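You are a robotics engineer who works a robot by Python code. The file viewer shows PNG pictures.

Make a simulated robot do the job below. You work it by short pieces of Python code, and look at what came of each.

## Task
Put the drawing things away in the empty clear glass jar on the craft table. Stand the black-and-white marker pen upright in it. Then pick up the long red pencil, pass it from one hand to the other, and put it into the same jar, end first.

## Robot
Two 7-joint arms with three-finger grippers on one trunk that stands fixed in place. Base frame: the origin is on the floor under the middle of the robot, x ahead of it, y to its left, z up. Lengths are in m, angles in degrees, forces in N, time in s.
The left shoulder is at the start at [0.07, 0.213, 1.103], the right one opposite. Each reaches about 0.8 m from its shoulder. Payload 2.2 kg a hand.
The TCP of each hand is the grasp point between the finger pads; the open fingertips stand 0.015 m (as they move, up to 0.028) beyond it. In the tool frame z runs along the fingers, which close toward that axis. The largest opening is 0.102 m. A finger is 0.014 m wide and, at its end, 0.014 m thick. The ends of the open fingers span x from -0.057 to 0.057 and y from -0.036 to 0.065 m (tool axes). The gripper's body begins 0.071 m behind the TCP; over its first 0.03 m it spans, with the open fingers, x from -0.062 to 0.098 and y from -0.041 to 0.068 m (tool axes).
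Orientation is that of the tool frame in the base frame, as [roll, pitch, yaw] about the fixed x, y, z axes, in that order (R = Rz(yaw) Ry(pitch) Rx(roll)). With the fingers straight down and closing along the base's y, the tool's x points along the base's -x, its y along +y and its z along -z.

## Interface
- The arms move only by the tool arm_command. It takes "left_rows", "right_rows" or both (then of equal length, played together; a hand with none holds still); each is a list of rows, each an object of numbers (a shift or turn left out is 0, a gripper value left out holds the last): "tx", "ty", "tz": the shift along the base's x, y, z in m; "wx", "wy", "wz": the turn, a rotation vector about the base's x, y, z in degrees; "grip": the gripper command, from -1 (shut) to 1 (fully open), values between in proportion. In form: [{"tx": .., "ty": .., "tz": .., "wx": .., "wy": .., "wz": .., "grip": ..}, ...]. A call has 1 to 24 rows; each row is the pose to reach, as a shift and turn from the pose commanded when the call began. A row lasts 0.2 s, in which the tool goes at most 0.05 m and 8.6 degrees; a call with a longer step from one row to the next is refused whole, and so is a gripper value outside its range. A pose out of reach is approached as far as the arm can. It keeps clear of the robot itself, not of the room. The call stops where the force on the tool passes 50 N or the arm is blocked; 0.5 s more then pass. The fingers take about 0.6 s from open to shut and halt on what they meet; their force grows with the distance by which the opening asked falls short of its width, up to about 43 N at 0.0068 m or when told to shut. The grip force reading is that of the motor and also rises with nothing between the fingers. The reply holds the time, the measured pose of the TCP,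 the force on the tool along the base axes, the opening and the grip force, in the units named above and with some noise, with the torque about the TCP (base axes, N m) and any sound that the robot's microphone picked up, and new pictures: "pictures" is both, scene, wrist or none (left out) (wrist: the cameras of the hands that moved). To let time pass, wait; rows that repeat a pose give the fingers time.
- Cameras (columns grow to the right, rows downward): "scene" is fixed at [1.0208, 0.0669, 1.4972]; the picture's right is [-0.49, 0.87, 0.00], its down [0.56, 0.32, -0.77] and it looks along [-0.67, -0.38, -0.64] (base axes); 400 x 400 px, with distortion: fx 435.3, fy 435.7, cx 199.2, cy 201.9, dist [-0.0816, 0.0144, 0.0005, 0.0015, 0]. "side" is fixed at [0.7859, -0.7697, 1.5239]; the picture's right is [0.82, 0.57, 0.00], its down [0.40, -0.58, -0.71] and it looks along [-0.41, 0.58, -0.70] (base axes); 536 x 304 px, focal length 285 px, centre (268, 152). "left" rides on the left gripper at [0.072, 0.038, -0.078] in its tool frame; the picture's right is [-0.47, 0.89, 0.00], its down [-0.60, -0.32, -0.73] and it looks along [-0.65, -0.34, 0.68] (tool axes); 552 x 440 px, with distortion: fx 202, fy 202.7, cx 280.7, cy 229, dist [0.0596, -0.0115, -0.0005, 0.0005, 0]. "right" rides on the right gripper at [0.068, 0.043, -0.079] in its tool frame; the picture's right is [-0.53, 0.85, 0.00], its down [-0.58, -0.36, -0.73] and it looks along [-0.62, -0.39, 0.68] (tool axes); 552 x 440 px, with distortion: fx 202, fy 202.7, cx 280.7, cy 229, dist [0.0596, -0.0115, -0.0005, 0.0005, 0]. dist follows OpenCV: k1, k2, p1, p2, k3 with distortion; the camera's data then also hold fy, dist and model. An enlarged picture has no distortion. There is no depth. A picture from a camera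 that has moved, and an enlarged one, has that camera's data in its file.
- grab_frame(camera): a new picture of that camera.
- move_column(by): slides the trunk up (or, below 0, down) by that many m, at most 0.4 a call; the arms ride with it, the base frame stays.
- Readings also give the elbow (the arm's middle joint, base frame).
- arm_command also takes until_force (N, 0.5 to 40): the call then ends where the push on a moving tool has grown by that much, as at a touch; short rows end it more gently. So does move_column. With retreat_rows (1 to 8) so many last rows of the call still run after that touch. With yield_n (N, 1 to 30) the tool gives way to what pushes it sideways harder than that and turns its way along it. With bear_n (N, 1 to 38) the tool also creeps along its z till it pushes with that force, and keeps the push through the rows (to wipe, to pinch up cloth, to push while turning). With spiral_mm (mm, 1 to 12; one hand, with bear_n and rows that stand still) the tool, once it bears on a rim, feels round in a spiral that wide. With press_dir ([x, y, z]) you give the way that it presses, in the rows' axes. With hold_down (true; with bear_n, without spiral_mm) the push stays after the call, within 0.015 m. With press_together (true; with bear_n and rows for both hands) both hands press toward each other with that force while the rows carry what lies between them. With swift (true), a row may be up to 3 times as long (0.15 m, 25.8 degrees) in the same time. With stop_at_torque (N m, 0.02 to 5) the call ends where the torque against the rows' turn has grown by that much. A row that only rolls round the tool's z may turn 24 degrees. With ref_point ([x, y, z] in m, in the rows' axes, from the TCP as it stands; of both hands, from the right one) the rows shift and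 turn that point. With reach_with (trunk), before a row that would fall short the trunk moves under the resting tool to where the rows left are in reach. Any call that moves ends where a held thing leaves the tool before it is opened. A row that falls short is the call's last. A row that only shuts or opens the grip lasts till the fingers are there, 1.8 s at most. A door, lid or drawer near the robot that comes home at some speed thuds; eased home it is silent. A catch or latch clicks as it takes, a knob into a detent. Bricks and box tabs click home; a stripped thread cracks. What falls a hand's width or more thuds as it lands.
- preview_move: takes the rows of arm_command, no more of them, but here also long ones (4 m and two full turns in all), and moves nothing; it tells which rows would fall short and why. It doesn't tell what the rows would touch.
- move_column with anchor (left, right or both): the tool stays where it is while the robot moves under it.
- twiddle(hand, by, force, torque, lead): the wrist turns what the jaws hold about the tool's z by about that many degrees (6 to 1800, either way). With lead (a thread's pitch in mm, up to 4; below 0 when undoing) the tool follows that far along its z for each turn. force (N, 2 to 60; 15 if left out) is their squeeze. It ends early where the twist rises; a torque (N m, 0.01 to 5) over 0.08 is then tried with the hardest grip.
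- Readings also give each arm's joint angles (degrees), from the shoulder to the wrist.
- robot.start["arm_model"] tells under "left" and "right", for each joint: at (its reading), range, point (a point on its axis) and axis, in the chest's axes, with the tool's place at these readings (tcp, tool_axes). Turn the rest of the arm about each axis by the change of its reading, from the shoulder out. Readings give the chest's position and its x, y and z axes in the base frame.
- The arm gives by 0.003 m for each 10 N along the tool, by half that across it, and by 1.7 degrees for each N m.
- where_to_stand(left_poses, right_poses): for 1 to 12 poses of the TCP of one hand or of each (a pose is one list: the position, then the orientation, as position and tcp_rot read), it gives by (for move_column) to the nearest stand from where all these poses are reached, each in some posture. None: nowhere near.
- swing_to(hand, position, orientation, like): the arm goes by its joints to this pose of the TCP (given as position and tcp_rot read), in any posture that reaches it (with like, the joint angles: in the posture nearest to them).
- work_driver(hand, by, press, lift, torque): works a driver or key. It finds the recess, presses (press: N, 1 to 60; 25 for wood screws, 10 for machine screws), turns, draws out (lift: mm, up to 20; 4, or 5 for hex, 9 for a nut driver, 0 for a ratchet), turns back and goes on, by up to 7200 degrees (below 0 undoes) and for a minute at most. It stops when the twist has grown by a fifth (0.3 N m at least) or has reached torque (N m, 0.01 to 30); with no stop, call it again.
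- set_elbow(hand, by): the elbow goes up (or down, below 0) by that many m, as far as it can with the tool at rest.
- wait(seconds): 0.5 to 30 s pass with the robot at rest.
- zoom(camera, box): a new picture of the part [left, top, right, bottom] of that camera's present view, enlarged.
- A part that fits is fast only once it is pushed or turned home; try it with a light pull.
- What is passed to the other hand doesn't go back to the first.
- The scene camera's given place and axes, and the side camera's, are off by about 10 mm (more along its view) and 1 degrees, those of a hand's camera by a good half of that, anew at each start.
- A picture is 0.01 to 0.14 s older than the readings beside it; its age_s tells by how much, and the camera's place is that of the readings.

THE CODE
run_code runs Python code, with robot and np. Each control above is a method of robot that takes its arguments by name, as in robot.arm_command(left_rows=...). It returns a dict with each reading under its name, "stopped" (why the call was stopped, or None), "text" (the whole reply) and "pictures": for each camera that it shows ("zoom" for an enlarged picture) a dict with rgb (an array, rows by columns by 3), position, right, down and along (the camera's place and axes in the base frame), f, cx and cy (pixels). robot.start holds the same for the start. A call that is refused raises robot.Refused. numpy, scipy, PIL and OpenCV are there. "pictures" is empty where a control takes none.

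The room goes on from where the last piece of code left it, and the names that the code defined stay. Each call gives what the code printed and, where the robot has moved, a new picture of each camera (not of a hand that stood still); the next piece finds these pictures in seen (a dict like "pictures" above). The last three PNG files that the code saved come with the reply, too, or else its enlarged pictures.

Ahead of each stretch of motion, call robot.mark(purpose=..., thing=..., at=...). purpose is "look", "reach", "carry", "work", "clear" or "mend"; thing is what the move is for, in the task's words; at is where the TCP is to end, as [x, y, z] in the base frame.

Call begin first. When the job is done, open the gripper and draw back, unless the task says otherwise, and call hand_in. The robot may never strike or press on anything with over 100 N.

Request:
begin()

```text
The code runs in /workdir/runs/start0.
time: 0.0
left_position: [0.4521, -0.0133, 1.1613]
left_tcp_rot: [-180.0, 0.0, -179.9]
left_force: [0.0, 0.1, 0.0]
left_ft_torque: [-0.04, -0.03, 0.01]
left_opening: 0.0997
left_grip_force: 0.1
left_joint angles: [117.1, 4.4, -75.5, 64.9, -70.5, 115.2, -111.5]
left_elbow: [0.3368, 0.2062, 1.2461]
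right_position: [0.3306, -0.3551, 1.1069]
right_tcp_rot: [180.0, -0.1, -180.0]
right_force: [-0.5, 0.4, 0.3]
right_ft_torque: [-0.01, 0.02, -0.01]
right_opening: 0.0995
right_grip_force: 0.1
right_joint angles: [2.4, 116.0, 24.6, 113.0, -54.8, 102.0, -147.9]
right_elbow: [0.0893, -0.4805, 1.2444]
trunk travel left (down, up): [-0.64, 0.3]
chest position: [-0.0004, 0.0006, 1.1035]
chest axes: [[1.0, -0.0002, 0.0], [0.0002, 1.0, 0.0], [0.0, 0.0, 1.0]]
at 0 s; pictures: scene, right, left, side
```

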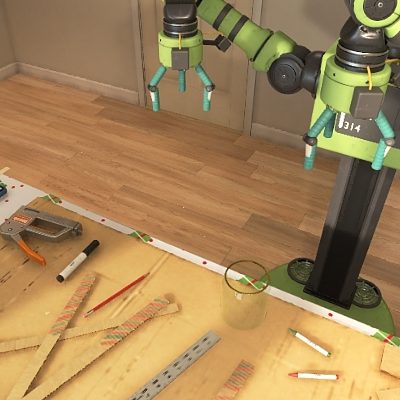

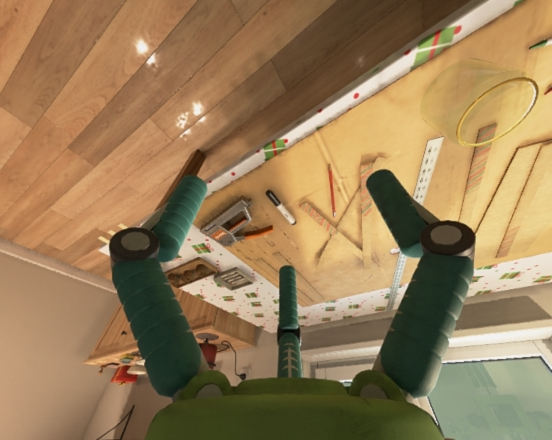

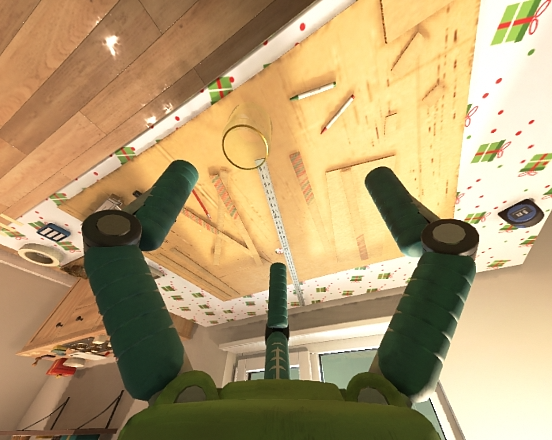

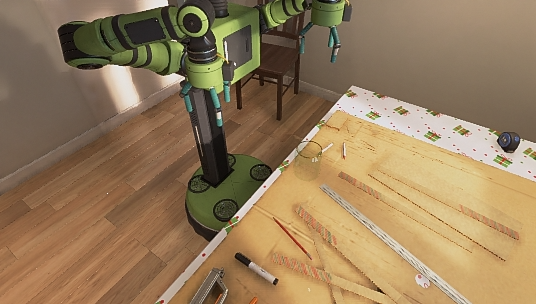

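```python
import json
S=robot.start
print(S.keys())
for k,v in S['pictures'].items():
    print(k,{a:(b if a!='rgb' else b.shape) for a,b in v.items()})
print(json.dumps(S['arm_model']))
z1=robot.zoom(camera='scene',box=[40,220,170,350])
z2=robot.zoom(camera='scene',box=[195,245,295,345])
z3=robot.zoom(camera='side',box=[220,200,324,304])
print({a:(b if a!='rgb' else b.shape) for a,b in z1['pictures']['zoom'].items()})
```

```text
dict_keys(['stopped', 'text', 'time', 'left_position', 'left_tcp_rot', 'left_force', 'left_ft_torque', 'left_opening', 'left_grip_force', 'left_joint angles', 'left_elbow', 'right_position', 'right_tcp_rot', 'right_force', 'right_ft_torque', 'right_opening', 'right_grip_force', 'right_joint angles', 'right_elbow', 'trunk travel left (down, up)', 'chest position', 'chest axes', 'pictures', 'arm_model'])
scene {'position': array([1.0208, 0.0669, 1.4972]), 'right': array([-0.4929,  0.8701,  0.    ]), 'down': array([ 0.5595,  0.317 , -0.7658]), 'along': array([-0.6663, -0.3775, -0.6431]), 'f': 435.3, 'cx': 199.2, 'cy': 201.9, 'fy': 435.7, 'dist': array([-0.0816,  0.0144,  0.0005,  0.0015,  0.    ]), 'model': 'radial', 'age_s': 0.094, 'rgb': (400, 400, 3)}
right {'position': array([ 0.2618, -0.3133,  1.1866]), 'right': array([5.342e-01, 8.453e-01, 3.000e-04]), 'down': array([ 0.5769, -0.3648,  0.7308]), 'along': array([ 0.6179, -0.3902, -0.6826]), 'f': 202.0, 'cx': 280.7, 'cy': 229.0, 'fy': 202.7, 'dist': array([ 0.0596, -0.0115, -0.0005,  0.0005,  0.    ]), 'model': 'radial', 'age_s': 0.052, 'rgb': (440, 552, 3)}
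left {'position': array([0.3799, 0.0254, 1.2373]), 'right': array([ 4.647e-01,  8.854e-01, -8.000e-04]), 'down': array([ 0.6049, -0.3168,  0.7306]), 'along': array([ 0.6467, -0.34  , -0.6828]), 'f': 202.0, 'cx': 280.7, 'cy': 229.0, 'fy': 202.7, 'dist': array([ 0.0596, -0.0115, -0.0005,  0.0005,  0.    ]), 'model': 'radial', 'age_s': 0.032, 'rgb': (440, 552, 3)}
side {'position': array([ 0.7859, -0.7697,  1.5239]), 'right': array([0.821, 0.571, 0.   ]), 'down': array([ 0.4017, -0.5776, -0.7106]), 'along': array([-0.4058,  0.5834, -0.7035]), 'f': 284.7, 'cx': 268.0, 'cy': 152.0, 'age_s': 0.12, 'rgb': (304, 536, 3)}
{"left": {"at": [117.1, 4.38, -75.47, 64.86, -70.52, 115.16, -111.54], "range": [[-66.0, 170.0], [-23.0, 147.0], [-147.0, 147.0], [2.0, 144.0], [-164.0, 164.0], [-115.0, 115.0], [-172.0, 172.0]], "point": [[0.07, 0.1462, 0.0], [0.07, 0.2133, 0.0], [0.1503, 0.2202, 0.0411], [0.3363, 0.2086, 0.1444], [0.3897, 0.1474, 0.191], [0.4528, -0.0118, 0.2715], [0.4528, -0.0119, 0.2165]], "axis": [[0.0, -1.0, 0.0], [-0.4555, 0.0, 0.8902], [-0.8876, -0.0764, -0.4542], [0.458, -0.2501, -0.853], [-0.3333, 0.8413, -0.4256], [0.9296, 0.3685, 0.0002], [-0.0004, 0.0004, 1.0]], "slides": [false, false, false, false, false, false, false], "tcp": [0.4529, -0.0119, 0.058], "tool_axes": [[-1.0, -0.0015, -0.0004], [-0.0015, 1.0, -0.0004], [0.0004, -0.0004, -1.0]]}, "right": {"at": [2.41, 115.98, 24.64, 113.0, -54.76, 102.04, -147.91], "range": [[-66.0, 170.0], [-23.0, 147.0], [-147.0, 147.0], [2.0, 144.0], [-164.0, 164.0], [-115.0, 115.0], [-172.0, 172.0]], "point": [[0.07, -0.1462, 0.0], [0.07, -0.2133, 0.0], [0.0683, -0.2946, 0.0396], [0.0901, -0.4792, 0.1439], [0.1735, -0.4546, 0.1787], [0.3303, -0.3563, 0.2182], [0.3303, -0.3563, 0.1632]], "axis": [[0.0, -1.0, 0.0], [-0.9991, 0.0, -0.042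], [-0.0184, -0.8989, 0.4377], [-0.4509, 0.3982, 0.7989], [0.8286, 0.5194, 0.2088], [-0.5311, 0.8473, 0.0002], [0.0001, 0.0002, -1.0]], "slides": [false, false, false, false, false, false, false], "tcp": [0.3303, -0.3562, 0.0047], "tool_axes": [[-1.0, 0.0002, -0.0001], [0.0002, 1.0, 0.0002], [0.0001, 0.0002, -1.0]]}}
{'position': array([1.0208, 0.0669, 1.4972]), 'right': array([-0.4929,  0.8701,  0.    ]), 'down': array([ 0.5595,  0.317 , -0.7658]), 'along': array([-0.6663, -0.3775, -0.6431]), 'f': 1303.3, 'cx': 487.3, 'cy': -53.3, 'age_s': 0.094, 'rgb': (400, 400, 3)}
at 0 s; pictures: 002_zoom.png, 003_zoom.png, 004_zoom.png
```

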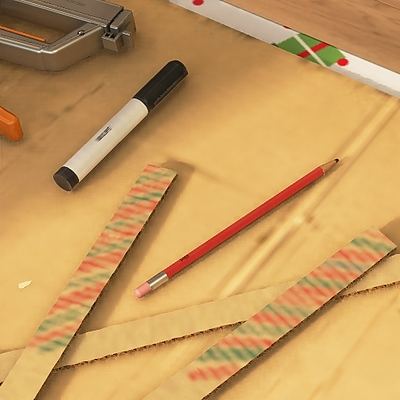

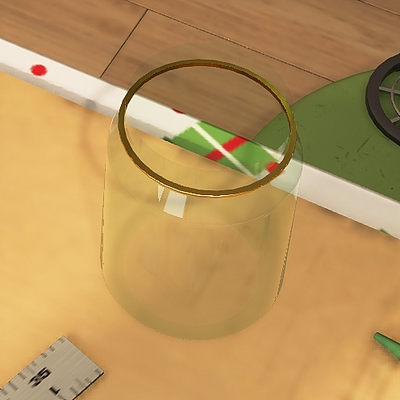

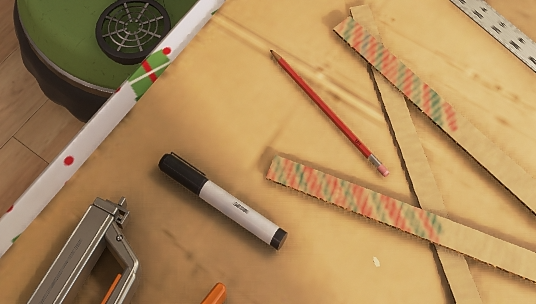

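```python
from PIL import Image
import cv2
def Z(cam,box):
    return robot.zoom(camera=cam,box=box)['pictures']['zoom']
A1=z1['pictures']['zoom'];A2=z2['pictures']['zoom'];A3=z3['pictures']['zoom']
A4=Z('side',[280,130,340,190])
A5=Z('right',[250,140,360,240])
A6=Z('left',[205,95,295,185])
for a in (A3,A4,A5,A6): print({k:(b if k!='rgb' else b.shape) for k,b in a.items()})
```

```text
{'position': array([ 0.7859, -0.7697,  1.5239]), 'right': array([0.821, 0.571, 0.   ]), 'down': array([ 0.4017, -0.5776, -0.7106]), 'along': array([-0.4058,  0.5834, -0.7035]), 'f': 832.2, 'cx': 256.3, 'cy': -140.3, 'age_s': 0.12, 'rgb': (304, 536, 3)}
{'position': array([ 0.7859, -0.7697,  1.5239]), 'right': array([0.821, 0.571, 0.   ]), 'down': array([ 0.4017, -0.5776, -0.7106]), 'along': array([-0.4058,  0.5834, -0.7035]), 'f': 1442.4, 'cx': 55.2, 'cy': 111.5, 'age_s': 0.12, 'rgb': (304, 536, 3)}
{'position': array([ 0.2618, -0.3133,  1.1866]), 'right': array([5.342e-01, 8.453e-01, 3.000e-04]), 'down': array([ 0.5769, -0.3648,  0.7308]), 'along': array([ 0.6179, -0.3902, -0.6826]), 'f': 907.7, 'cx': 168.3, 'cy': 393.6, 'age_s': 0.052, 'rgb': (443, 552, 3)}
{'position': array([0.3799, 0.0254, 1.2373]), 'right': array([ 4.647e-01,  8.854e-01, -8.000e-04]), 'down': array([ 0.6049, -0.3168,  0.7306]), 'along': array([ 0.6467, -0.34  , -0.6828]), 'f': 1028.6, 'cx': 430.3, 'cy': 663.8, 'age_s': 0.032, 'rgb': (443, 552, 3)}
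at 0 s; pictures: 005_zoom.png, 006_zoom.png, 007_zoom.png
```

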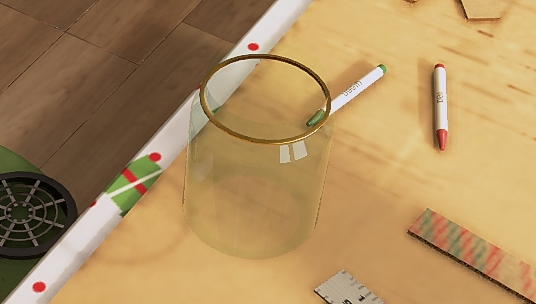

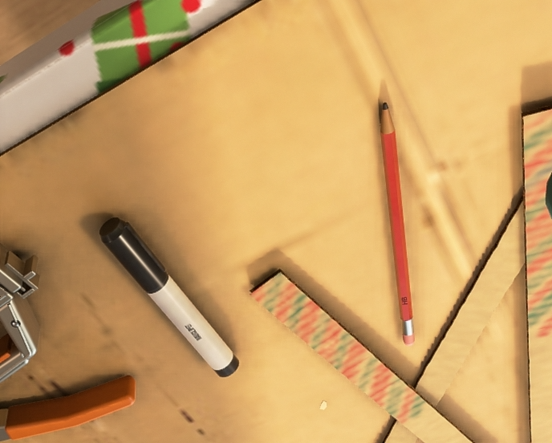

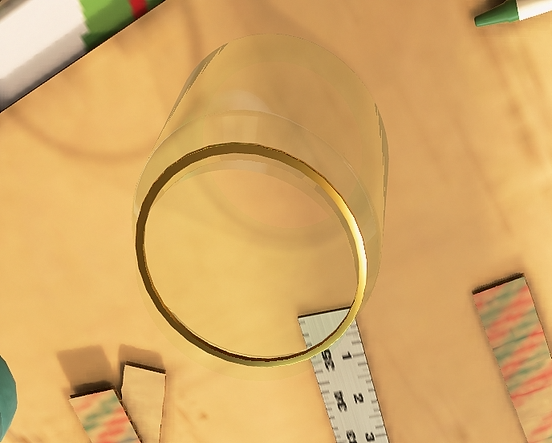

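```python
def ray(p,uv):
    u,v=uv
    if 'dist' in p:
        K=np.array([[p['f'],0,p['cx']],[0,p.get('fy',p['f']),p['cy']],[0,0,1.]])
        x,y=cv2.undistortPoints(np.array([[[u,v]]],float),K,np.array(p['dist'],float))[0,0]
    else:
        x=(u-p['cx'])/p['f'];y=(v-p['cy'])/p.get('fy',p['f'])
    d=x*np.array(p['right'])+y*np.array(p['down'])+np.array(p['along'])
    return np.array(p['position'],float),d/np.linalg.norm(d)
def proj(p,X):
    d=np.array(X,float)-p['position']
    c=np.array([d@p['right'],d@p['down'],d@p['along']]).T.reshape(-1,3)
    K=np.array([[p['f'],0,p['cx']],[0,p.get('fy',p['f']),p['cy']],[0,0,1.]])
    return cv2.projectPoints(c,np.zeros(3),np.zeros(3),K,np.array(p.get('dist',np.zeros(5)),float))[0].reshape(-1,2).squeeze()
def tri(obs):
    A=np.zeros((3,3));b=np.zeros(3);R=[ray(*o) for o in obs]
    for o,d in R:
        M=np.eye(3)-np.outer(d,d);A+=M;b+=M@o
    X=np.linalg.solve(A,b)
    return X,[float(np.linalg.norm(np.cross(X-o,d)).round(4)) for o,d in R]
def onz(p,uv,z):
    o,d=ray(p,uv);return o+d*(z-o[2])/d[2]
np.set_printoptions(precision=4,suppress=True)
obs={'ptip':[(A1,(340,159)),(A3,(271,51)),(A5,(385,101))],
'pend':[(A1,(138,293)),(A3,(387,173)),(A5,(409,342))],
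'mcap':[(A1,(180,68)),(A3,(163,161)),(A5,(109,225))],
'mend':[(A1,(63,181)),(A3,(282,241)),(A5,(231,370))],
'ruler':[(A2,(63,336)),(A4,(314,291)),(A6,(298,315))],
'ruler2':[(A2,(103,372)),(A4,(344,269)),(A6,(353,307))],
'jarc':[(A2,(208,127)),(A4,(265,98)),(A6,(252,254))]}
for k,o in obs.items(): print(k,*tri(o))
A7=Z('right',[415,50,545,155])
A8=Z('left',[150,160,260,250])
A9=Z('scene',[270,310,350,390])
```

```text
ptip [ 0.5199 -0.3497  0.7509] [0.0058, 0.0083, 0.0071]
pend [ 0.6864 -0.4007  0.7547] [0.0067, 0.0073, 0.0065]
mcap [ 0.5057 -0.5139  0.7544] [0.006, 0.0075, 0.0069]
mend [ 0.6413 -0.5106  0.7593] [0.0073, 0.0089, 0.0081]
ruler [ 0.5793 -0.16    0.7435] [0.0041, 0.0037, 0.0035]
ruler2 [ 0.5881 -0.1323  0.745 ] [0.0036, 0.0035, 0.0035]
jarc [ 0.5061 -0.1205  0.8537] [0.0024, 0.0022, 0.0022]
at 0 s; pictures: 008_zoom.png, 009_zoom.png, 010_zoom.png
```

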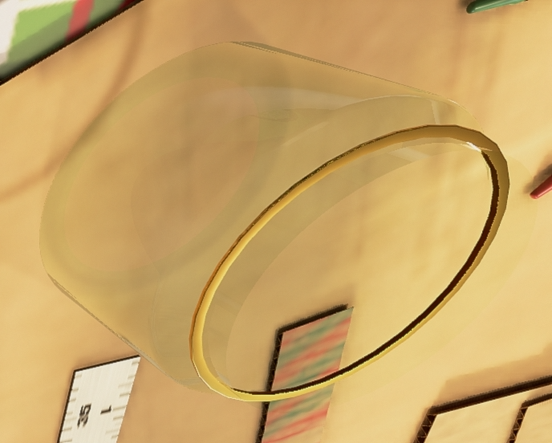

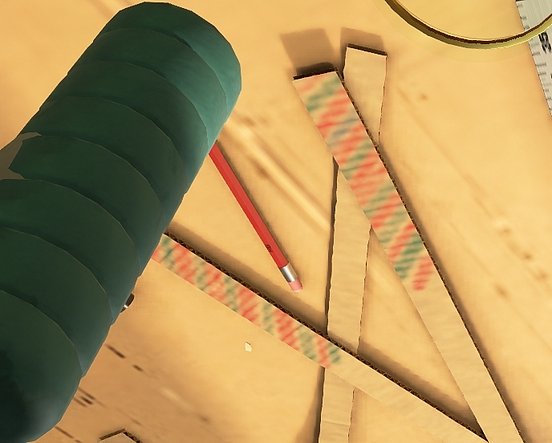

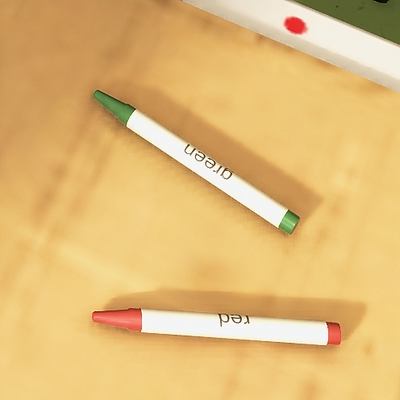

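```python
B1=Z('scene',[130,20,230,120])
B2=Z('scene',[285,65,400,180])
B3=Z('side',[170,55,245,130])
B4=Z('side',[290,0,355,65])
B5=Z('scene',[45,228,112,295])
B6=Z('side',[230,243,282,295])
B7=Z('right',[250,175,315,240])
def sv(name,ims,s=2):
    H=max(i.shape[0] for i in ims)
    im=np.hstack([np.pad(i,((0,H-i.shape[0]),(0,0),(0,0))) for i in ims])
    Image.fromarray(cv2.resize(im.astype(np.uint8),None,fx=s,fy=s,interpolation=cv2.INTER_CUBIC)).save(name)
sv('a.png',[B1['rgb'],B2['rgb']]);sv('b.png',[B3['rgb'],B4['rgb']],1.5);sv('c.png',[B5['rgb'],B6['rgb'],B7['rgb']],1)
```

```text
at 0 s; pictures: a.png, b.png, c.png
```

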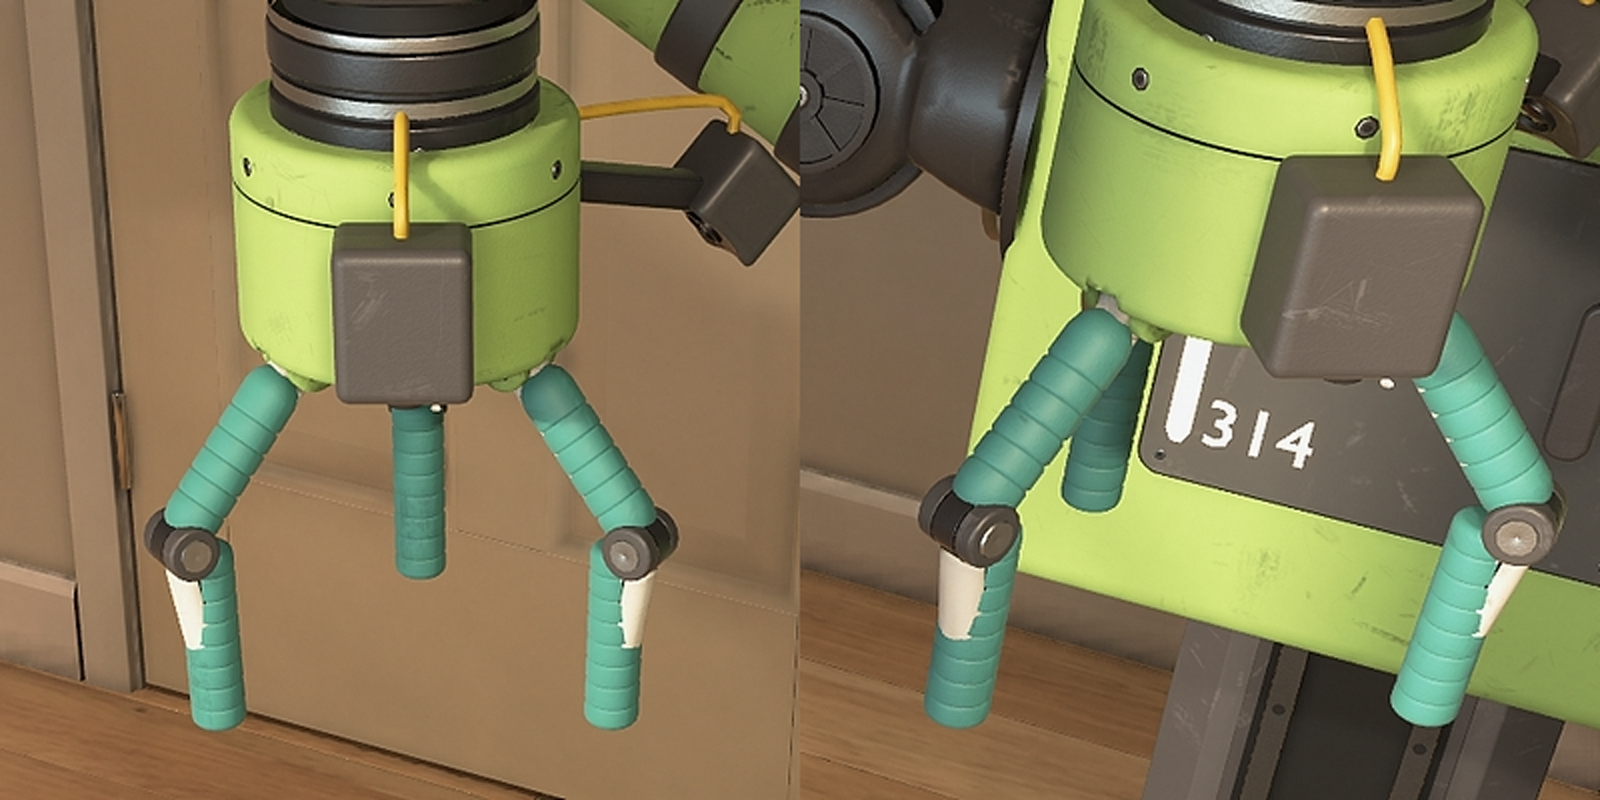

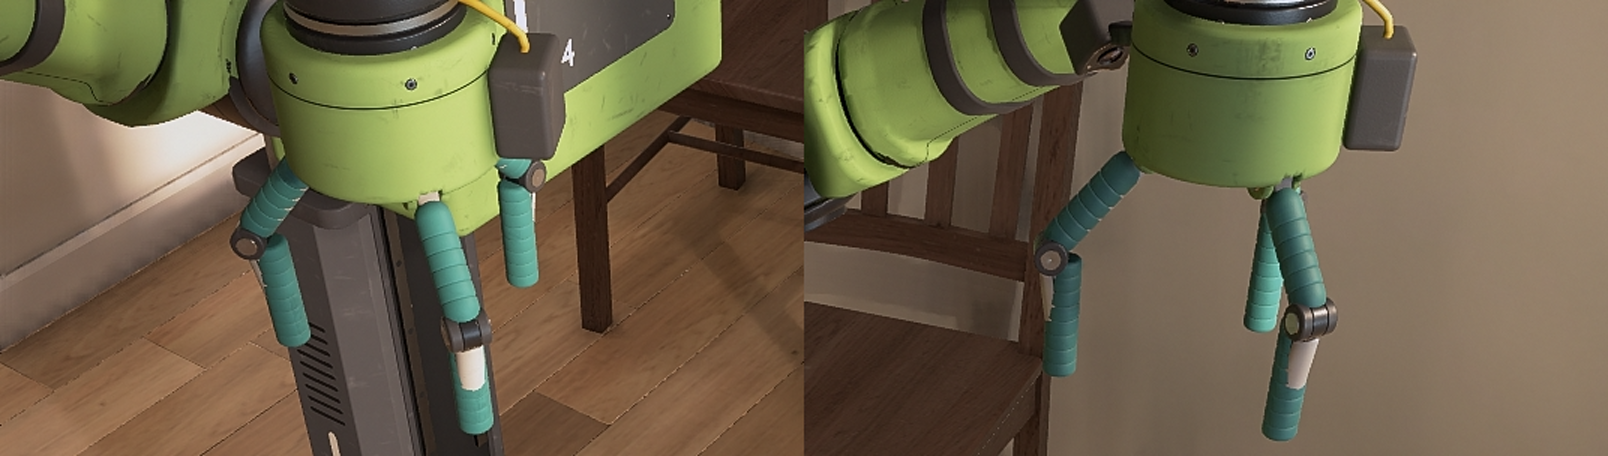

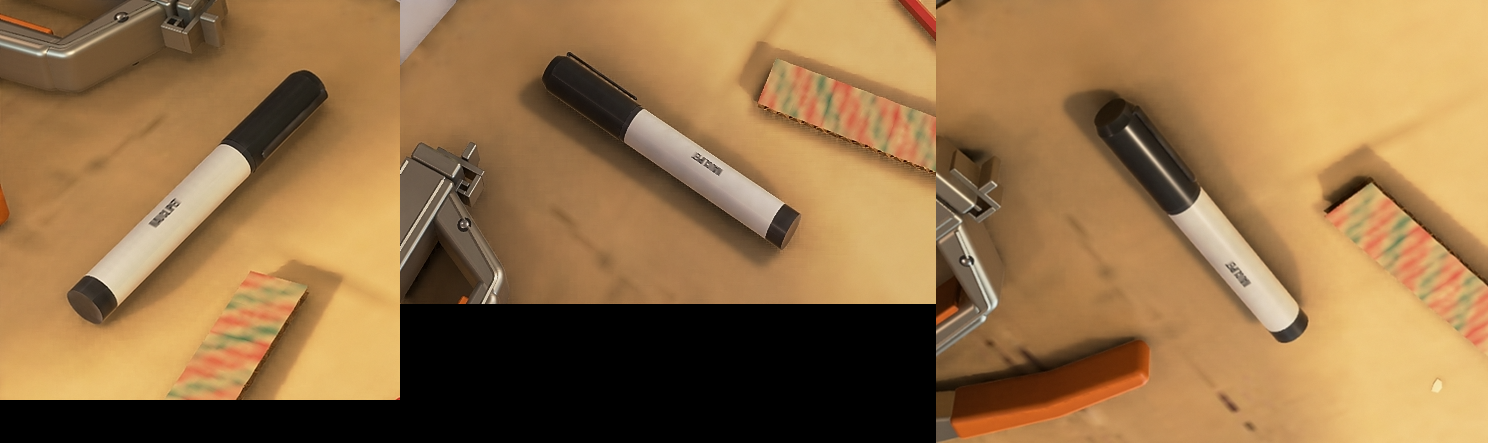

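```python
from scipy.spatial.transform import Rotation as Rot
from scipy.optimize import least_squares
def Rm(rpy): return Rot.from_euler('xyz',rpy,degrees=True).as_matrix()
def pose(s,h): return np.array(s[h+'_position']),Rm(s[h+'_tcp_rot'])
def tipz(op):
    L=0.0484;d=(op-0.102)/2+0.033
    return 0.028-(L-np.sqrt(L*L-d*d))
def tipw(s,h,ang):
    p,R=pose(s,h);op=s[h+'_opening'];r=op/2+0.007;a=np.radians(ang)
    return p+R@np.array([r*np.cos(a),r*np.sin(a),tipz(op)])
for nm,L in (('scene',[A1,A2,A9,B1,B2,B5]),('side',[A3,A4,B3,B4,B6]),('right',[A5,A7,B7]),('left',[A6,A8])):
    for a in L: a['cam']=nm
for k,v in S['pictures'].items(): v['cam']=k
def Z(cam,box):
    a=robot.zoom(camera=cam,box=box)['pictures']['zoom'];a['cam']=cam;return a
known=[(B1,(109,360.3),tipw(S,'right',210)),(B1,(306,360.3),tipw(S,'right',90)),(B1,(210,285.3),tipw(S,'right',-30)),
(B2,(76.5,357.3),tipw(S,'left',210)),(B2,(311,357),tipw(S,'left',90)),(B2,(145,250.3),tipw(S,'left',-30)),
(B3,(196,225.3),tipw(S,'right',-30)),(B3,(318.7,284.7),tipw(S,'right',210)),(B3,(348.7,186.7),tipw(S,'right',90)),
(B4,(170.7,246.7),tipw(S,'left',-30)),(B4,(316.7,289.3),tipw(S,'left',210)),(B4,(303.3,217.3),tipw(S,'left',90))]
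for p,uv,X in known: print(p['cam'],uv,proj(p,X))
obs={'ptip':[(A1,(340,159)),(A3,(271,51)),(A5,(385,102))],
'pend':[(A1,(138,293)),(A3,(386,173)),(A5,(409,340)),(A8,(298,288))],
'mcap':[(B5,(311,84)),(B6,(153,70)),(B7,(174,111))],
'mend':[(B5,(85,307)),(B6,(391,233)),(B7,(357,329))],
'ruler':[(A2,(63,336)),(A4,(314,291)),(A6,(298,316)),(A7,(75,371))],
'ruler2':[(A2,(103,372)),(A4,(344,269)),(A6,(353,308)),(A7,(140,357))],
'chip':[(A1,(24,285)),(A3,(376,262)),(A5,(324,405)),(A8,(248,347))],
'gtip':[(A9,(96,93)),(A4,(309,124)),(A6,(476,21)),(A7,(468,8))],
'c1':[(B5,(250,271)),(B6,(358,103)),(B7,(391,213))],
'c2':[(B5,(308,284)),(B6,(375,58)),(B7,(439,183))],
'c3':[(A1,(374,227)),(A3,(333,28)),(A6,(70,397)),(A8,(294,79)),(A5,(524,116))],
}
CAMS=['scene','side','right','left']
def corr(p,c):
    M=np.array([p['right'],p['down'],p['along']]).T
    q=dict(p);q['position']=np.array(p['position'])+M@c[:3]
    M2=M@Rot.from_rotvec(c[3:]).as_matrix()
    q['right'],q['down'],q['along']=M2.T
    return q
def BA(obs,known,verbose=True):
    keys=list(obs);X0=np.concatenate([tri(obs[k])[0] for k in keys])
    def err(p,uv,X,C):
        q=corr(p,C[p['cam']]);d=np.linalg.norm(X-q['position'])
        return (proj(q,X)-uv)/q['f']*((X-q['position'])@q['along'])
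    def f(x):
        C={c:x[6*i:6*i+6] for i,c in enumerate(CAMS)};r=[]
        for c in CAMS:
            s=1 if c in('scene','side') else 0.55
            r+=list(C[c][:3]/(np.array([.006,.006,.01])*s))+list(C[c][3:]/np.radians(0.7*s))
        for p,uv,X in known: r+=list(err(p,uv,X,C)/0.001)
        for i,k in enumerate(keys):
            for p,uv in obs[k]: r+=list(err(p,uv,x[24+3*i:27+3*i],C)/0.0007)
        return np.array(r)
    s=least_squares(f,np.concatenate([np.zeros(24),X0]),loss='soft_l1',f_scale=2,x_scale=0.01)
    C={c:s.x[6*i:6*i+6] for i,c in enumerate(CAMS)}
    P={k:s.x[24+3*i:27+3*i] for i,k in enumerate(keys)}
    sd=np.sqrt(np.diag(np.linalg.inv(s.jac.T@s.jac)))
    if verbose:
        for c in CAMS: print(c,C[c][:3],np.degrees(C[c][3:]))
        for i,k in enumerate(keys): print(k,P[k],sd[24+3*i:27+3*i],[round(1000*np.linalg.norm(err(p,uv,P[k],C)),1) for p,uv in obs[k]])
        print([round(1000*np.linalg.norm(err(p,uv,X,C)),1) for p,uv,X in known])
    return C,P
C,P=BA(obs,known)
def cc(p): return corr(p,C[p['cam']])
```

```text
scene (109, 360.3) [126.8094 344.1608]
scene (306, 360.3) [320.5482 343.2635]
scene (210, 285.3) [226.1462 269.7011]
scene (76.5, 357.3) [ 95.8767 339.5746]
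scene (311, 357) [328.9921 338.2529]
scene (145, 250.3) [162.5679 234.0097]
side (196, 225.3) [209.0695 207.8543]
side (318.7, 284.7) [325.6649 263.0136]
side (348.7, 186.7) [355.1884 170.75  ]
side (170.7, 246.7) [172.2734 230.8246]
side (316.7, 289.3) [313.7431 272.2284]
side (303.3, 217.3) [302.124  202.2425]
scene [ 0.0056 -0.0081 -0.0009] [-0.0024  0.1338  0.1888]
side [-0.0011 -0.0075  0.0195] [ 0.5581  0.2564 -0.048 ]
right [-0.001  -0.0049 -0.0095] [ 0.427  -0.0567 -0.3188]
left [-0.0006 -0.0007 -0.0032] [ 0.1946 -0.2277  0.1887]
ptip [ 0.51   -0.341   0.7592] [0.0016 0.0012 0.0018] [np.float64(1.1), np.float64(0.9), np.float64(0.2)]
pend [ 0.6743 -0.3917  0.7611] [0.0016 0.0013 0.002 ] [np.float64(0.1), np.float64(0.3), np.float64(0.6), np.float64(0.5)]
mcap [ 0.4963 -0.5026  0.7646] [0.0016 0.0013 0.002 ] [np.float64(0.2), np.float64(0.7), np.float64(0.6)]
mend [ 0.6303 -0.5007  0.7657] [0.0016 0.0014 0.0021] [np.float64(0.6), np.float64(0.4), np.float64(0.4)]
ruler [ 0.5724 -0.1533  0.7579] [0.0016 0.0012 0.0018] [np.float64(0.2), np.float64(0.5), np.float64(0.2), np.float64(0.5)]
ruler2 [ 0.5809 -0.1264  0.759 ] [0.0016 0.0012 0.0018] [np.float64(0.1), np.float64(0.2), np.float64(0.0), np.float64(0.1)]
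chip [ 0.7051 -0.4661  0.7573] [0.0016 0.0014 0.0022] [np.float64(0.5), np.float64(0.4), np.float64(0.0), np.float64(0.3)]
gtip [ 0.4968 -0.0167  0.7606] [0.0017 0.0013 0.0019] [np.float64(0.1), np.float64(0.3), np.float64(0.2), np.float64(0.3)]
c1 [ 0.5845 -0.4594  0.7622] [0.0016 0.0013 0.002 ] [np.float64(0.7), np.float64(0.1), np.float64(0.7)]
c2 [ 0.5793 -0.4361  0.763 ] [0.0016 0.0013 0.002 ] [np.float64(0.2), np.float64(0.8), np.float64(1.0)]
c3 [ 0.5519 -0.2827  0.7641] [0.0015 0.0012 0.0017] [np.float64(0.8), np.float64(0.7), np.float64(0.2), np.float64(0.3), np.float64(0.8)]
[np.float64(0.9), np.float64(1.0), np.float64(0.3), np.float64(0.7), np.float64(0.6), np.float64(0.3), np.float64(1.0), np.float64(1.3), np.float64(1.0), np.float64(0.5), np.float64(0.4), np.float64(0.4)]
at 0 s; pictures: none, as the robot has not moved
```

```python
def circ(c,r,R=np.eye(3),n=60):
    t=np.linspace(0,2*np.pi,n);return np.array(c)+(R@np.array([r*np.cos(t),r*np.sin(t),0*t])).T
def draw(p,curves,s=2,cols=None):
    im=cv2.resize(p['rgb'].astype(np.uint8),None,fx=s,fy=s,interpolation=cv2.INTER_CUBIC)
    for i,(q,cu) in enumerate(curves):
        uv=(np.atleast_2d(proj(q,cu)))*s
        cv2.polylines(im,[np.round(uv*16).astype(np.int32)],False,cols[i] if cols else (255,0,255),1,cv2.LINE_AA,4)
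    return im
F={}
for h in('right','left'):
    p=Z(h,[140,140,430,300]);F[h]=p
    cv=[];cols=[]
    for a in(90,210,-30):
        cv.append((p,circ(tipw(S,h,a),0.007)));cols.append((255,0,0))
        cv.append((cc(p),circ(tipw(S,h,a),0.007)));cols.append((0,0,255))
    Image.fromarray(draw(p,cv,2,cols)).save(h+'.png')
```

```text
at 0 s; pictures: right.png, left.png
```

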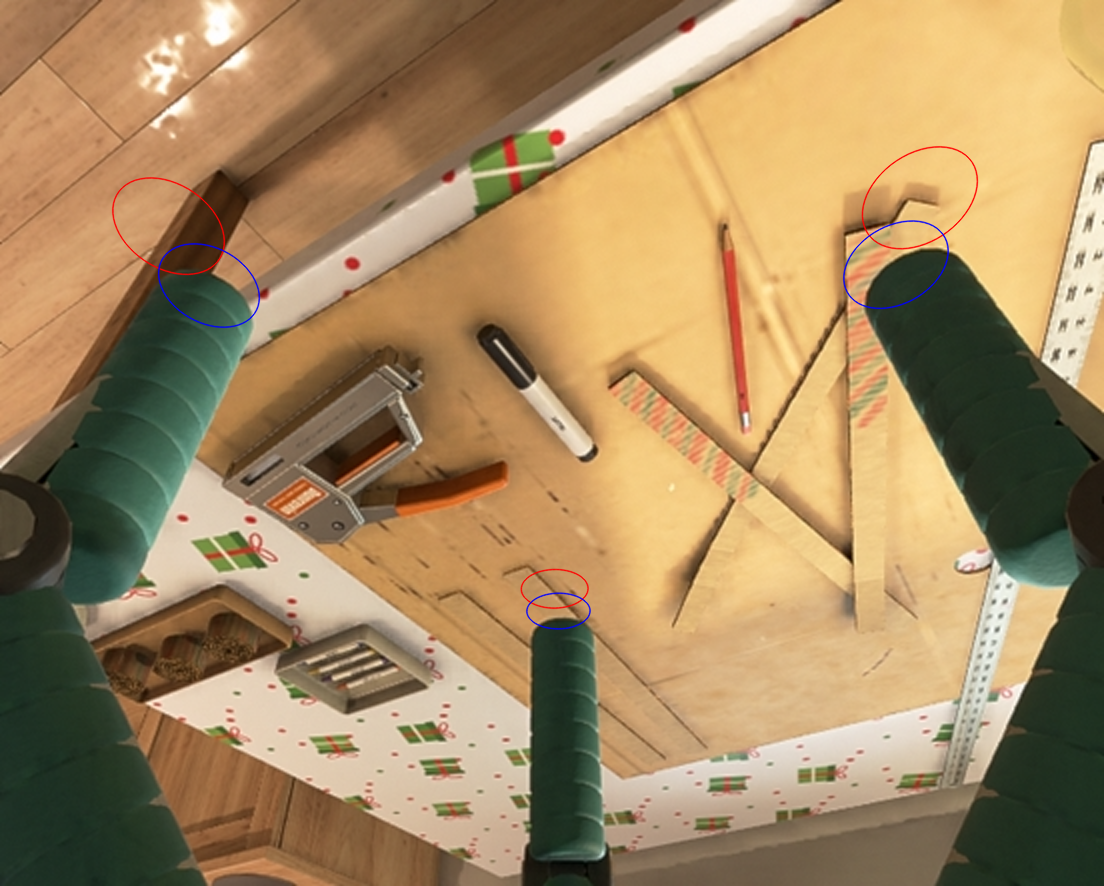

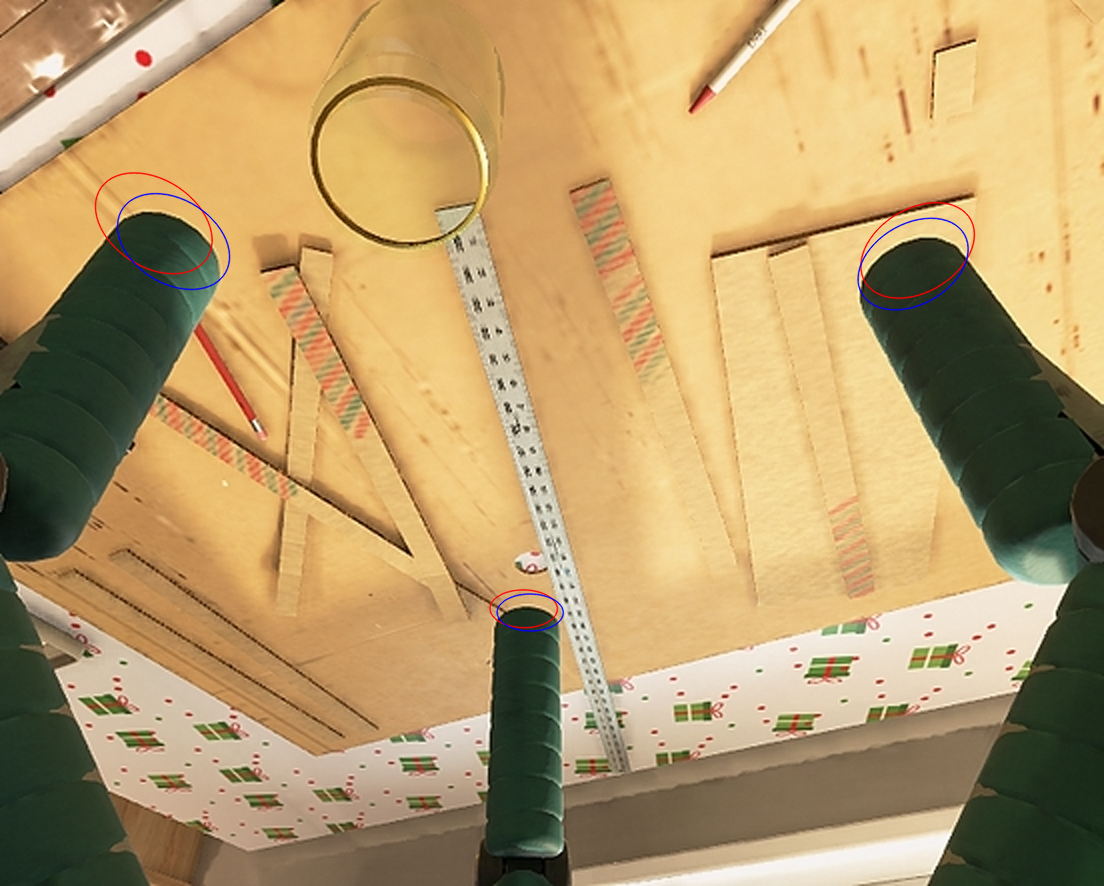

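```python
def tipw(s,h,ang,back=0.0):
    p,R=pose(s,h);op=s[h+'_opening'];r=op/2+0.007;a=np.radians(ang)
    return p+R@np.array([r*np.cos(a),r*np.sin(a),tipz(op)-back])
known=[(p,uv,X+np.array([0,0,0.0015])) for p,uv,X in known[:12]]
for h,L in(('right',[(203,310),(917,290),(562,634)]),('left',[(163,256),(914,280),(527,624)])):
    for a,uv in zip((-30,90,210),L): known.append((F[h],tuple(np.array(uv)/2),tipw(S,h,a,0.0015)))
C,P=BA(obs,known)
# rim outer silhouette points
rim={id(A2):(A2,[(119,120),(208,60),(297,133),(213,196),(145,77),(272,83),(270,180),(145,173)]),
id(A4):(A4,[(200,95),(262,54),(331,100),(268,143)]),
id(A6):(A6,[(136,240),(238,143),(367,268),(265,366)]),
id(A7):(A7,[(191,350),(250,401),(509,180),(445,125)])}
def fr(x):
    r=[]
    for p,L in rim.values():
        for uv in L:
            o,d=ray(cc(p),uv);c=circ(x[:3],x[3],n=720)
            r.append(np.min(np.linalg.norm(np.cross(c-o,d),axis=1))*np.sign(np.linalg.norm(onz(cc(p),uv,x[2])[:2]-x[:2])-x[3])-0.002)
    return np.array(r)
s=least_squares(fr,[0.5,-0.115,0.865,0.04],diff_step=1e-4);print(s.x,s.fun*1000)
J=s.x
ims=[]
for p in(A2,A4,A6,A7):
    q=cc(p)
    ims.append(draw(p,[(q,circ(J[:3],J[3])),(q,circ([J[0],J[1],0.757],0.047))],2))
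sv('a.png',ims[:2],1);sv('b.png',ims[2:],0.8)
```

```text
scene [ 0.003  -0.0078 -0.0021] [0.0631 0.3425 0.0129]
side [-0.0001 -0.0082  0.0192] [ 0.5997  0.1814 -0.0195]
right [-0.0027 -0.0078 -0.0091] [ 0.3077  0.1671 -0.1301]
left [ 0.     -0.0017 -0.0029] [ 0.2354 -0.2561  0.1302]
ptip [ 0.5089 -0.34    0.7591] [0.0013 0.001  0.0015] [np.float64(1.0), np.float64(0.9), np.float64(0.2)]
pend [ 0.6735 -0.3906  0.7608] [0.0014 0.0012 0.0017] [np.float64(0.2), np.float64(0.3), np.float64(0.6), np.float64(0.4)]
mcap [ 0.4952 -0.5015  0.7641] [0.0013 0.0012 0.0016] [np.float64(0.4), np.float64(0.5), np.float64(0.5)]
mend [ 0.6295 -0.4996  0.765 ] [0.0014 0.0013 0.0018] [np.float64(0.4), np.float64(0.5), np.float64(0.4)]
ruler [ 0.5714 -0.1524  0.7581] [0.0014 0.001  0.0015] [np.float64(0.3), np.float64(0.4), np.float64(0.2), np.float64(0.4)]
ruler2 [ 0.58   -0.1254  0.7592] [0.0014 0.001  0.0015] [np.float64(0.2), np.float64(0.3), np.float64(0.1), np.float64(0.2)]
chip [ 0.7044 -0.465   0.7568] [0.0015 0.0013 0.0019] [np.float64(0.5), np.float64(0.3), np.float64(0.1), np.float64(0.4)]
gtip [ 0.4958 -0.016   0.7611] [0.0014 0.0011 0.0015] [np.float64(0.5), np.float64(0.5), np.float64(0.3), np.float64(0.5)]
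c1 [ 0.5835 -0.4583  0.7617] [0.0014 0.0012 0.0017] [np.float64(0.9), np.float64(0.0), np.float64(0.9)]
c2 [ 0.5783 -0.435   0.7626] [0.0014 0.0012 0.0016] [np.float64(0.3), np.float64(0.7), np.float64(1.2)]
c3 [ 0.5509 -0.2817  0.7641] [0.0013 0.001  0.0014] [np.float64(0.7), np.float64(0.7), np.float64(0.1), np.float64(0.4), np.float64(0.8)]
[np.float64(1.0), np.float64(1.2), np.float64(0.6), np.float64(0.9), np.float64(0.5), np.float64(0.3), np.float64(1.0), np.float64(1.4), np.float64(1.1), np.float64(0.6), np.float64(0.4), np.float64(0.4), np.float64(1.4), np.float64(1.4), np.float64(1.3), np.float64(0.3), np.float64(0.2), np.float64(0.0)]
[ 0.5007 -0.1143  0.8687  0.0402] [ 0.022  -0.5225  0.4734 -0.5823 -0.8238  0.6809 -0.3701  0.0604  0.4993
 -0.7604  0.0897 -0.5694 -0.1018 -0.2747  0.2847  0.1487  0.5039  0.5126
 -0.0759  0.1913]
at 0 s; pictures: a.png, b.png
```

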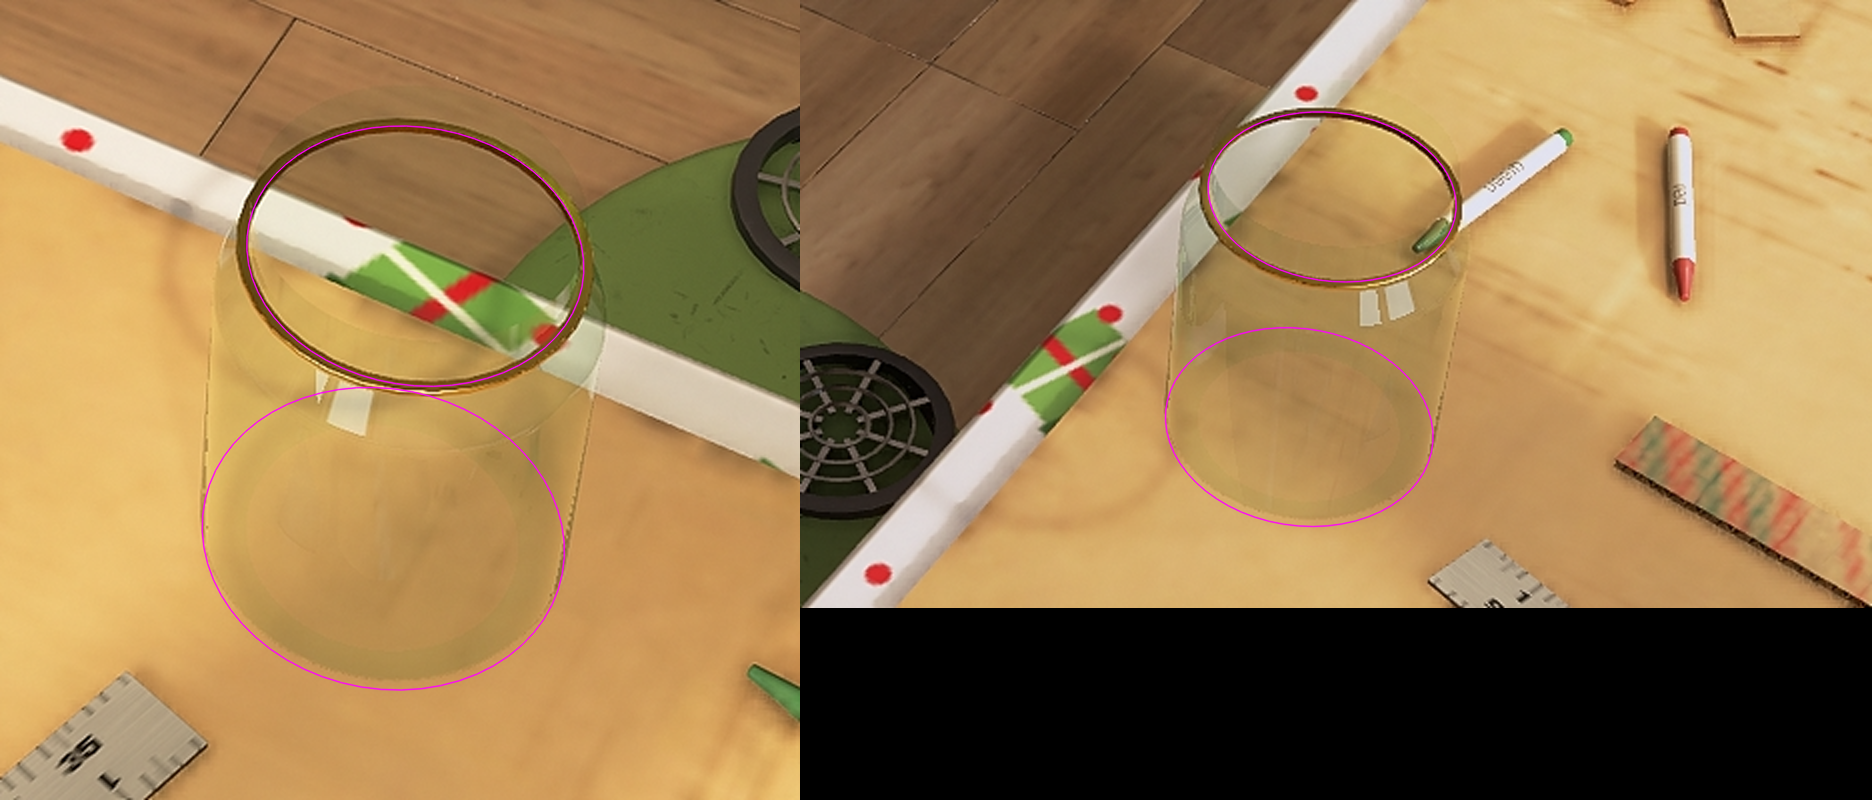

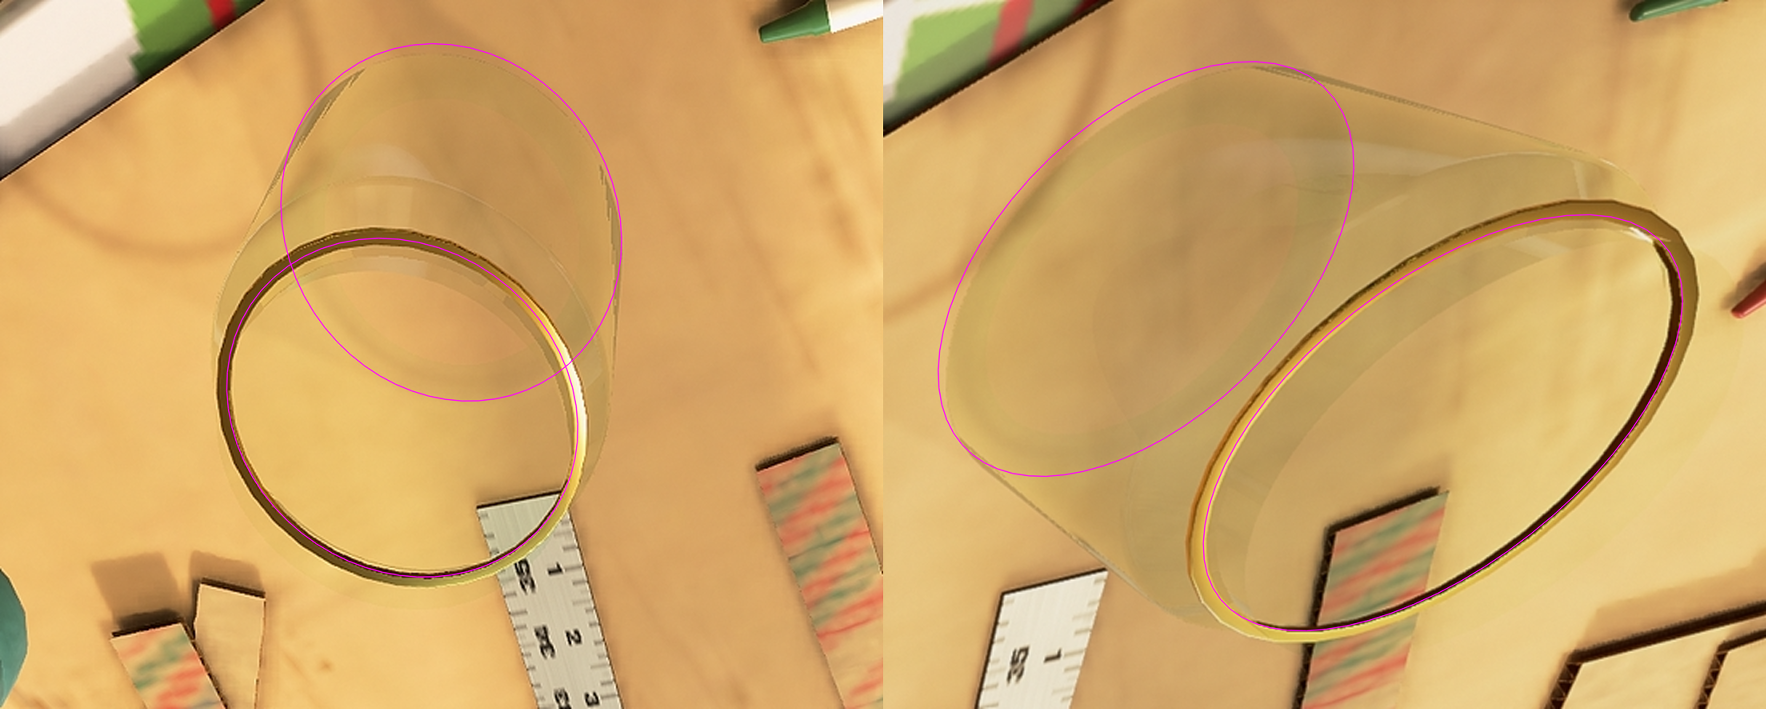

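```python
def ZA(cam,box,n=6):
    L=[Z(cam,box) for i in range(n)];a=dict(L[0]);a['rgb']=np.mean([l['rgb'] for l in L],0);return a
def enh(p):
    q=dict(p);im=p['rgb'].astype(float)+1
    g=np.log(im[...,1]/im[...,0]);g=g-cv2.GaussianBlur(g,(0,0),25)
    q['rgb']=np.repeat(np.clip(128+g*2500,0,255)[...,None],3,2);return q
D1=ZA('scene',[200,245,292,337]);D2=ZA('side',[283,132,335,184]);D3=ZA('right',[415,50,552,160]);D4=ZA('left',[205,95,295,185])
ims=[]
for p in(D1,D2,D3,D4):
    q=cc(p)
    ims.append(draw(enh(p),[(q,circ([J[0],J[1],0.882],0.040)[i:i+2]) for i in range(0,58,4)],2))
sv('a.png',ims[:2],1);sv('b.png',ims[2:],0.8)
```

```text
at 0 s; pictures: a.png, b.png
```

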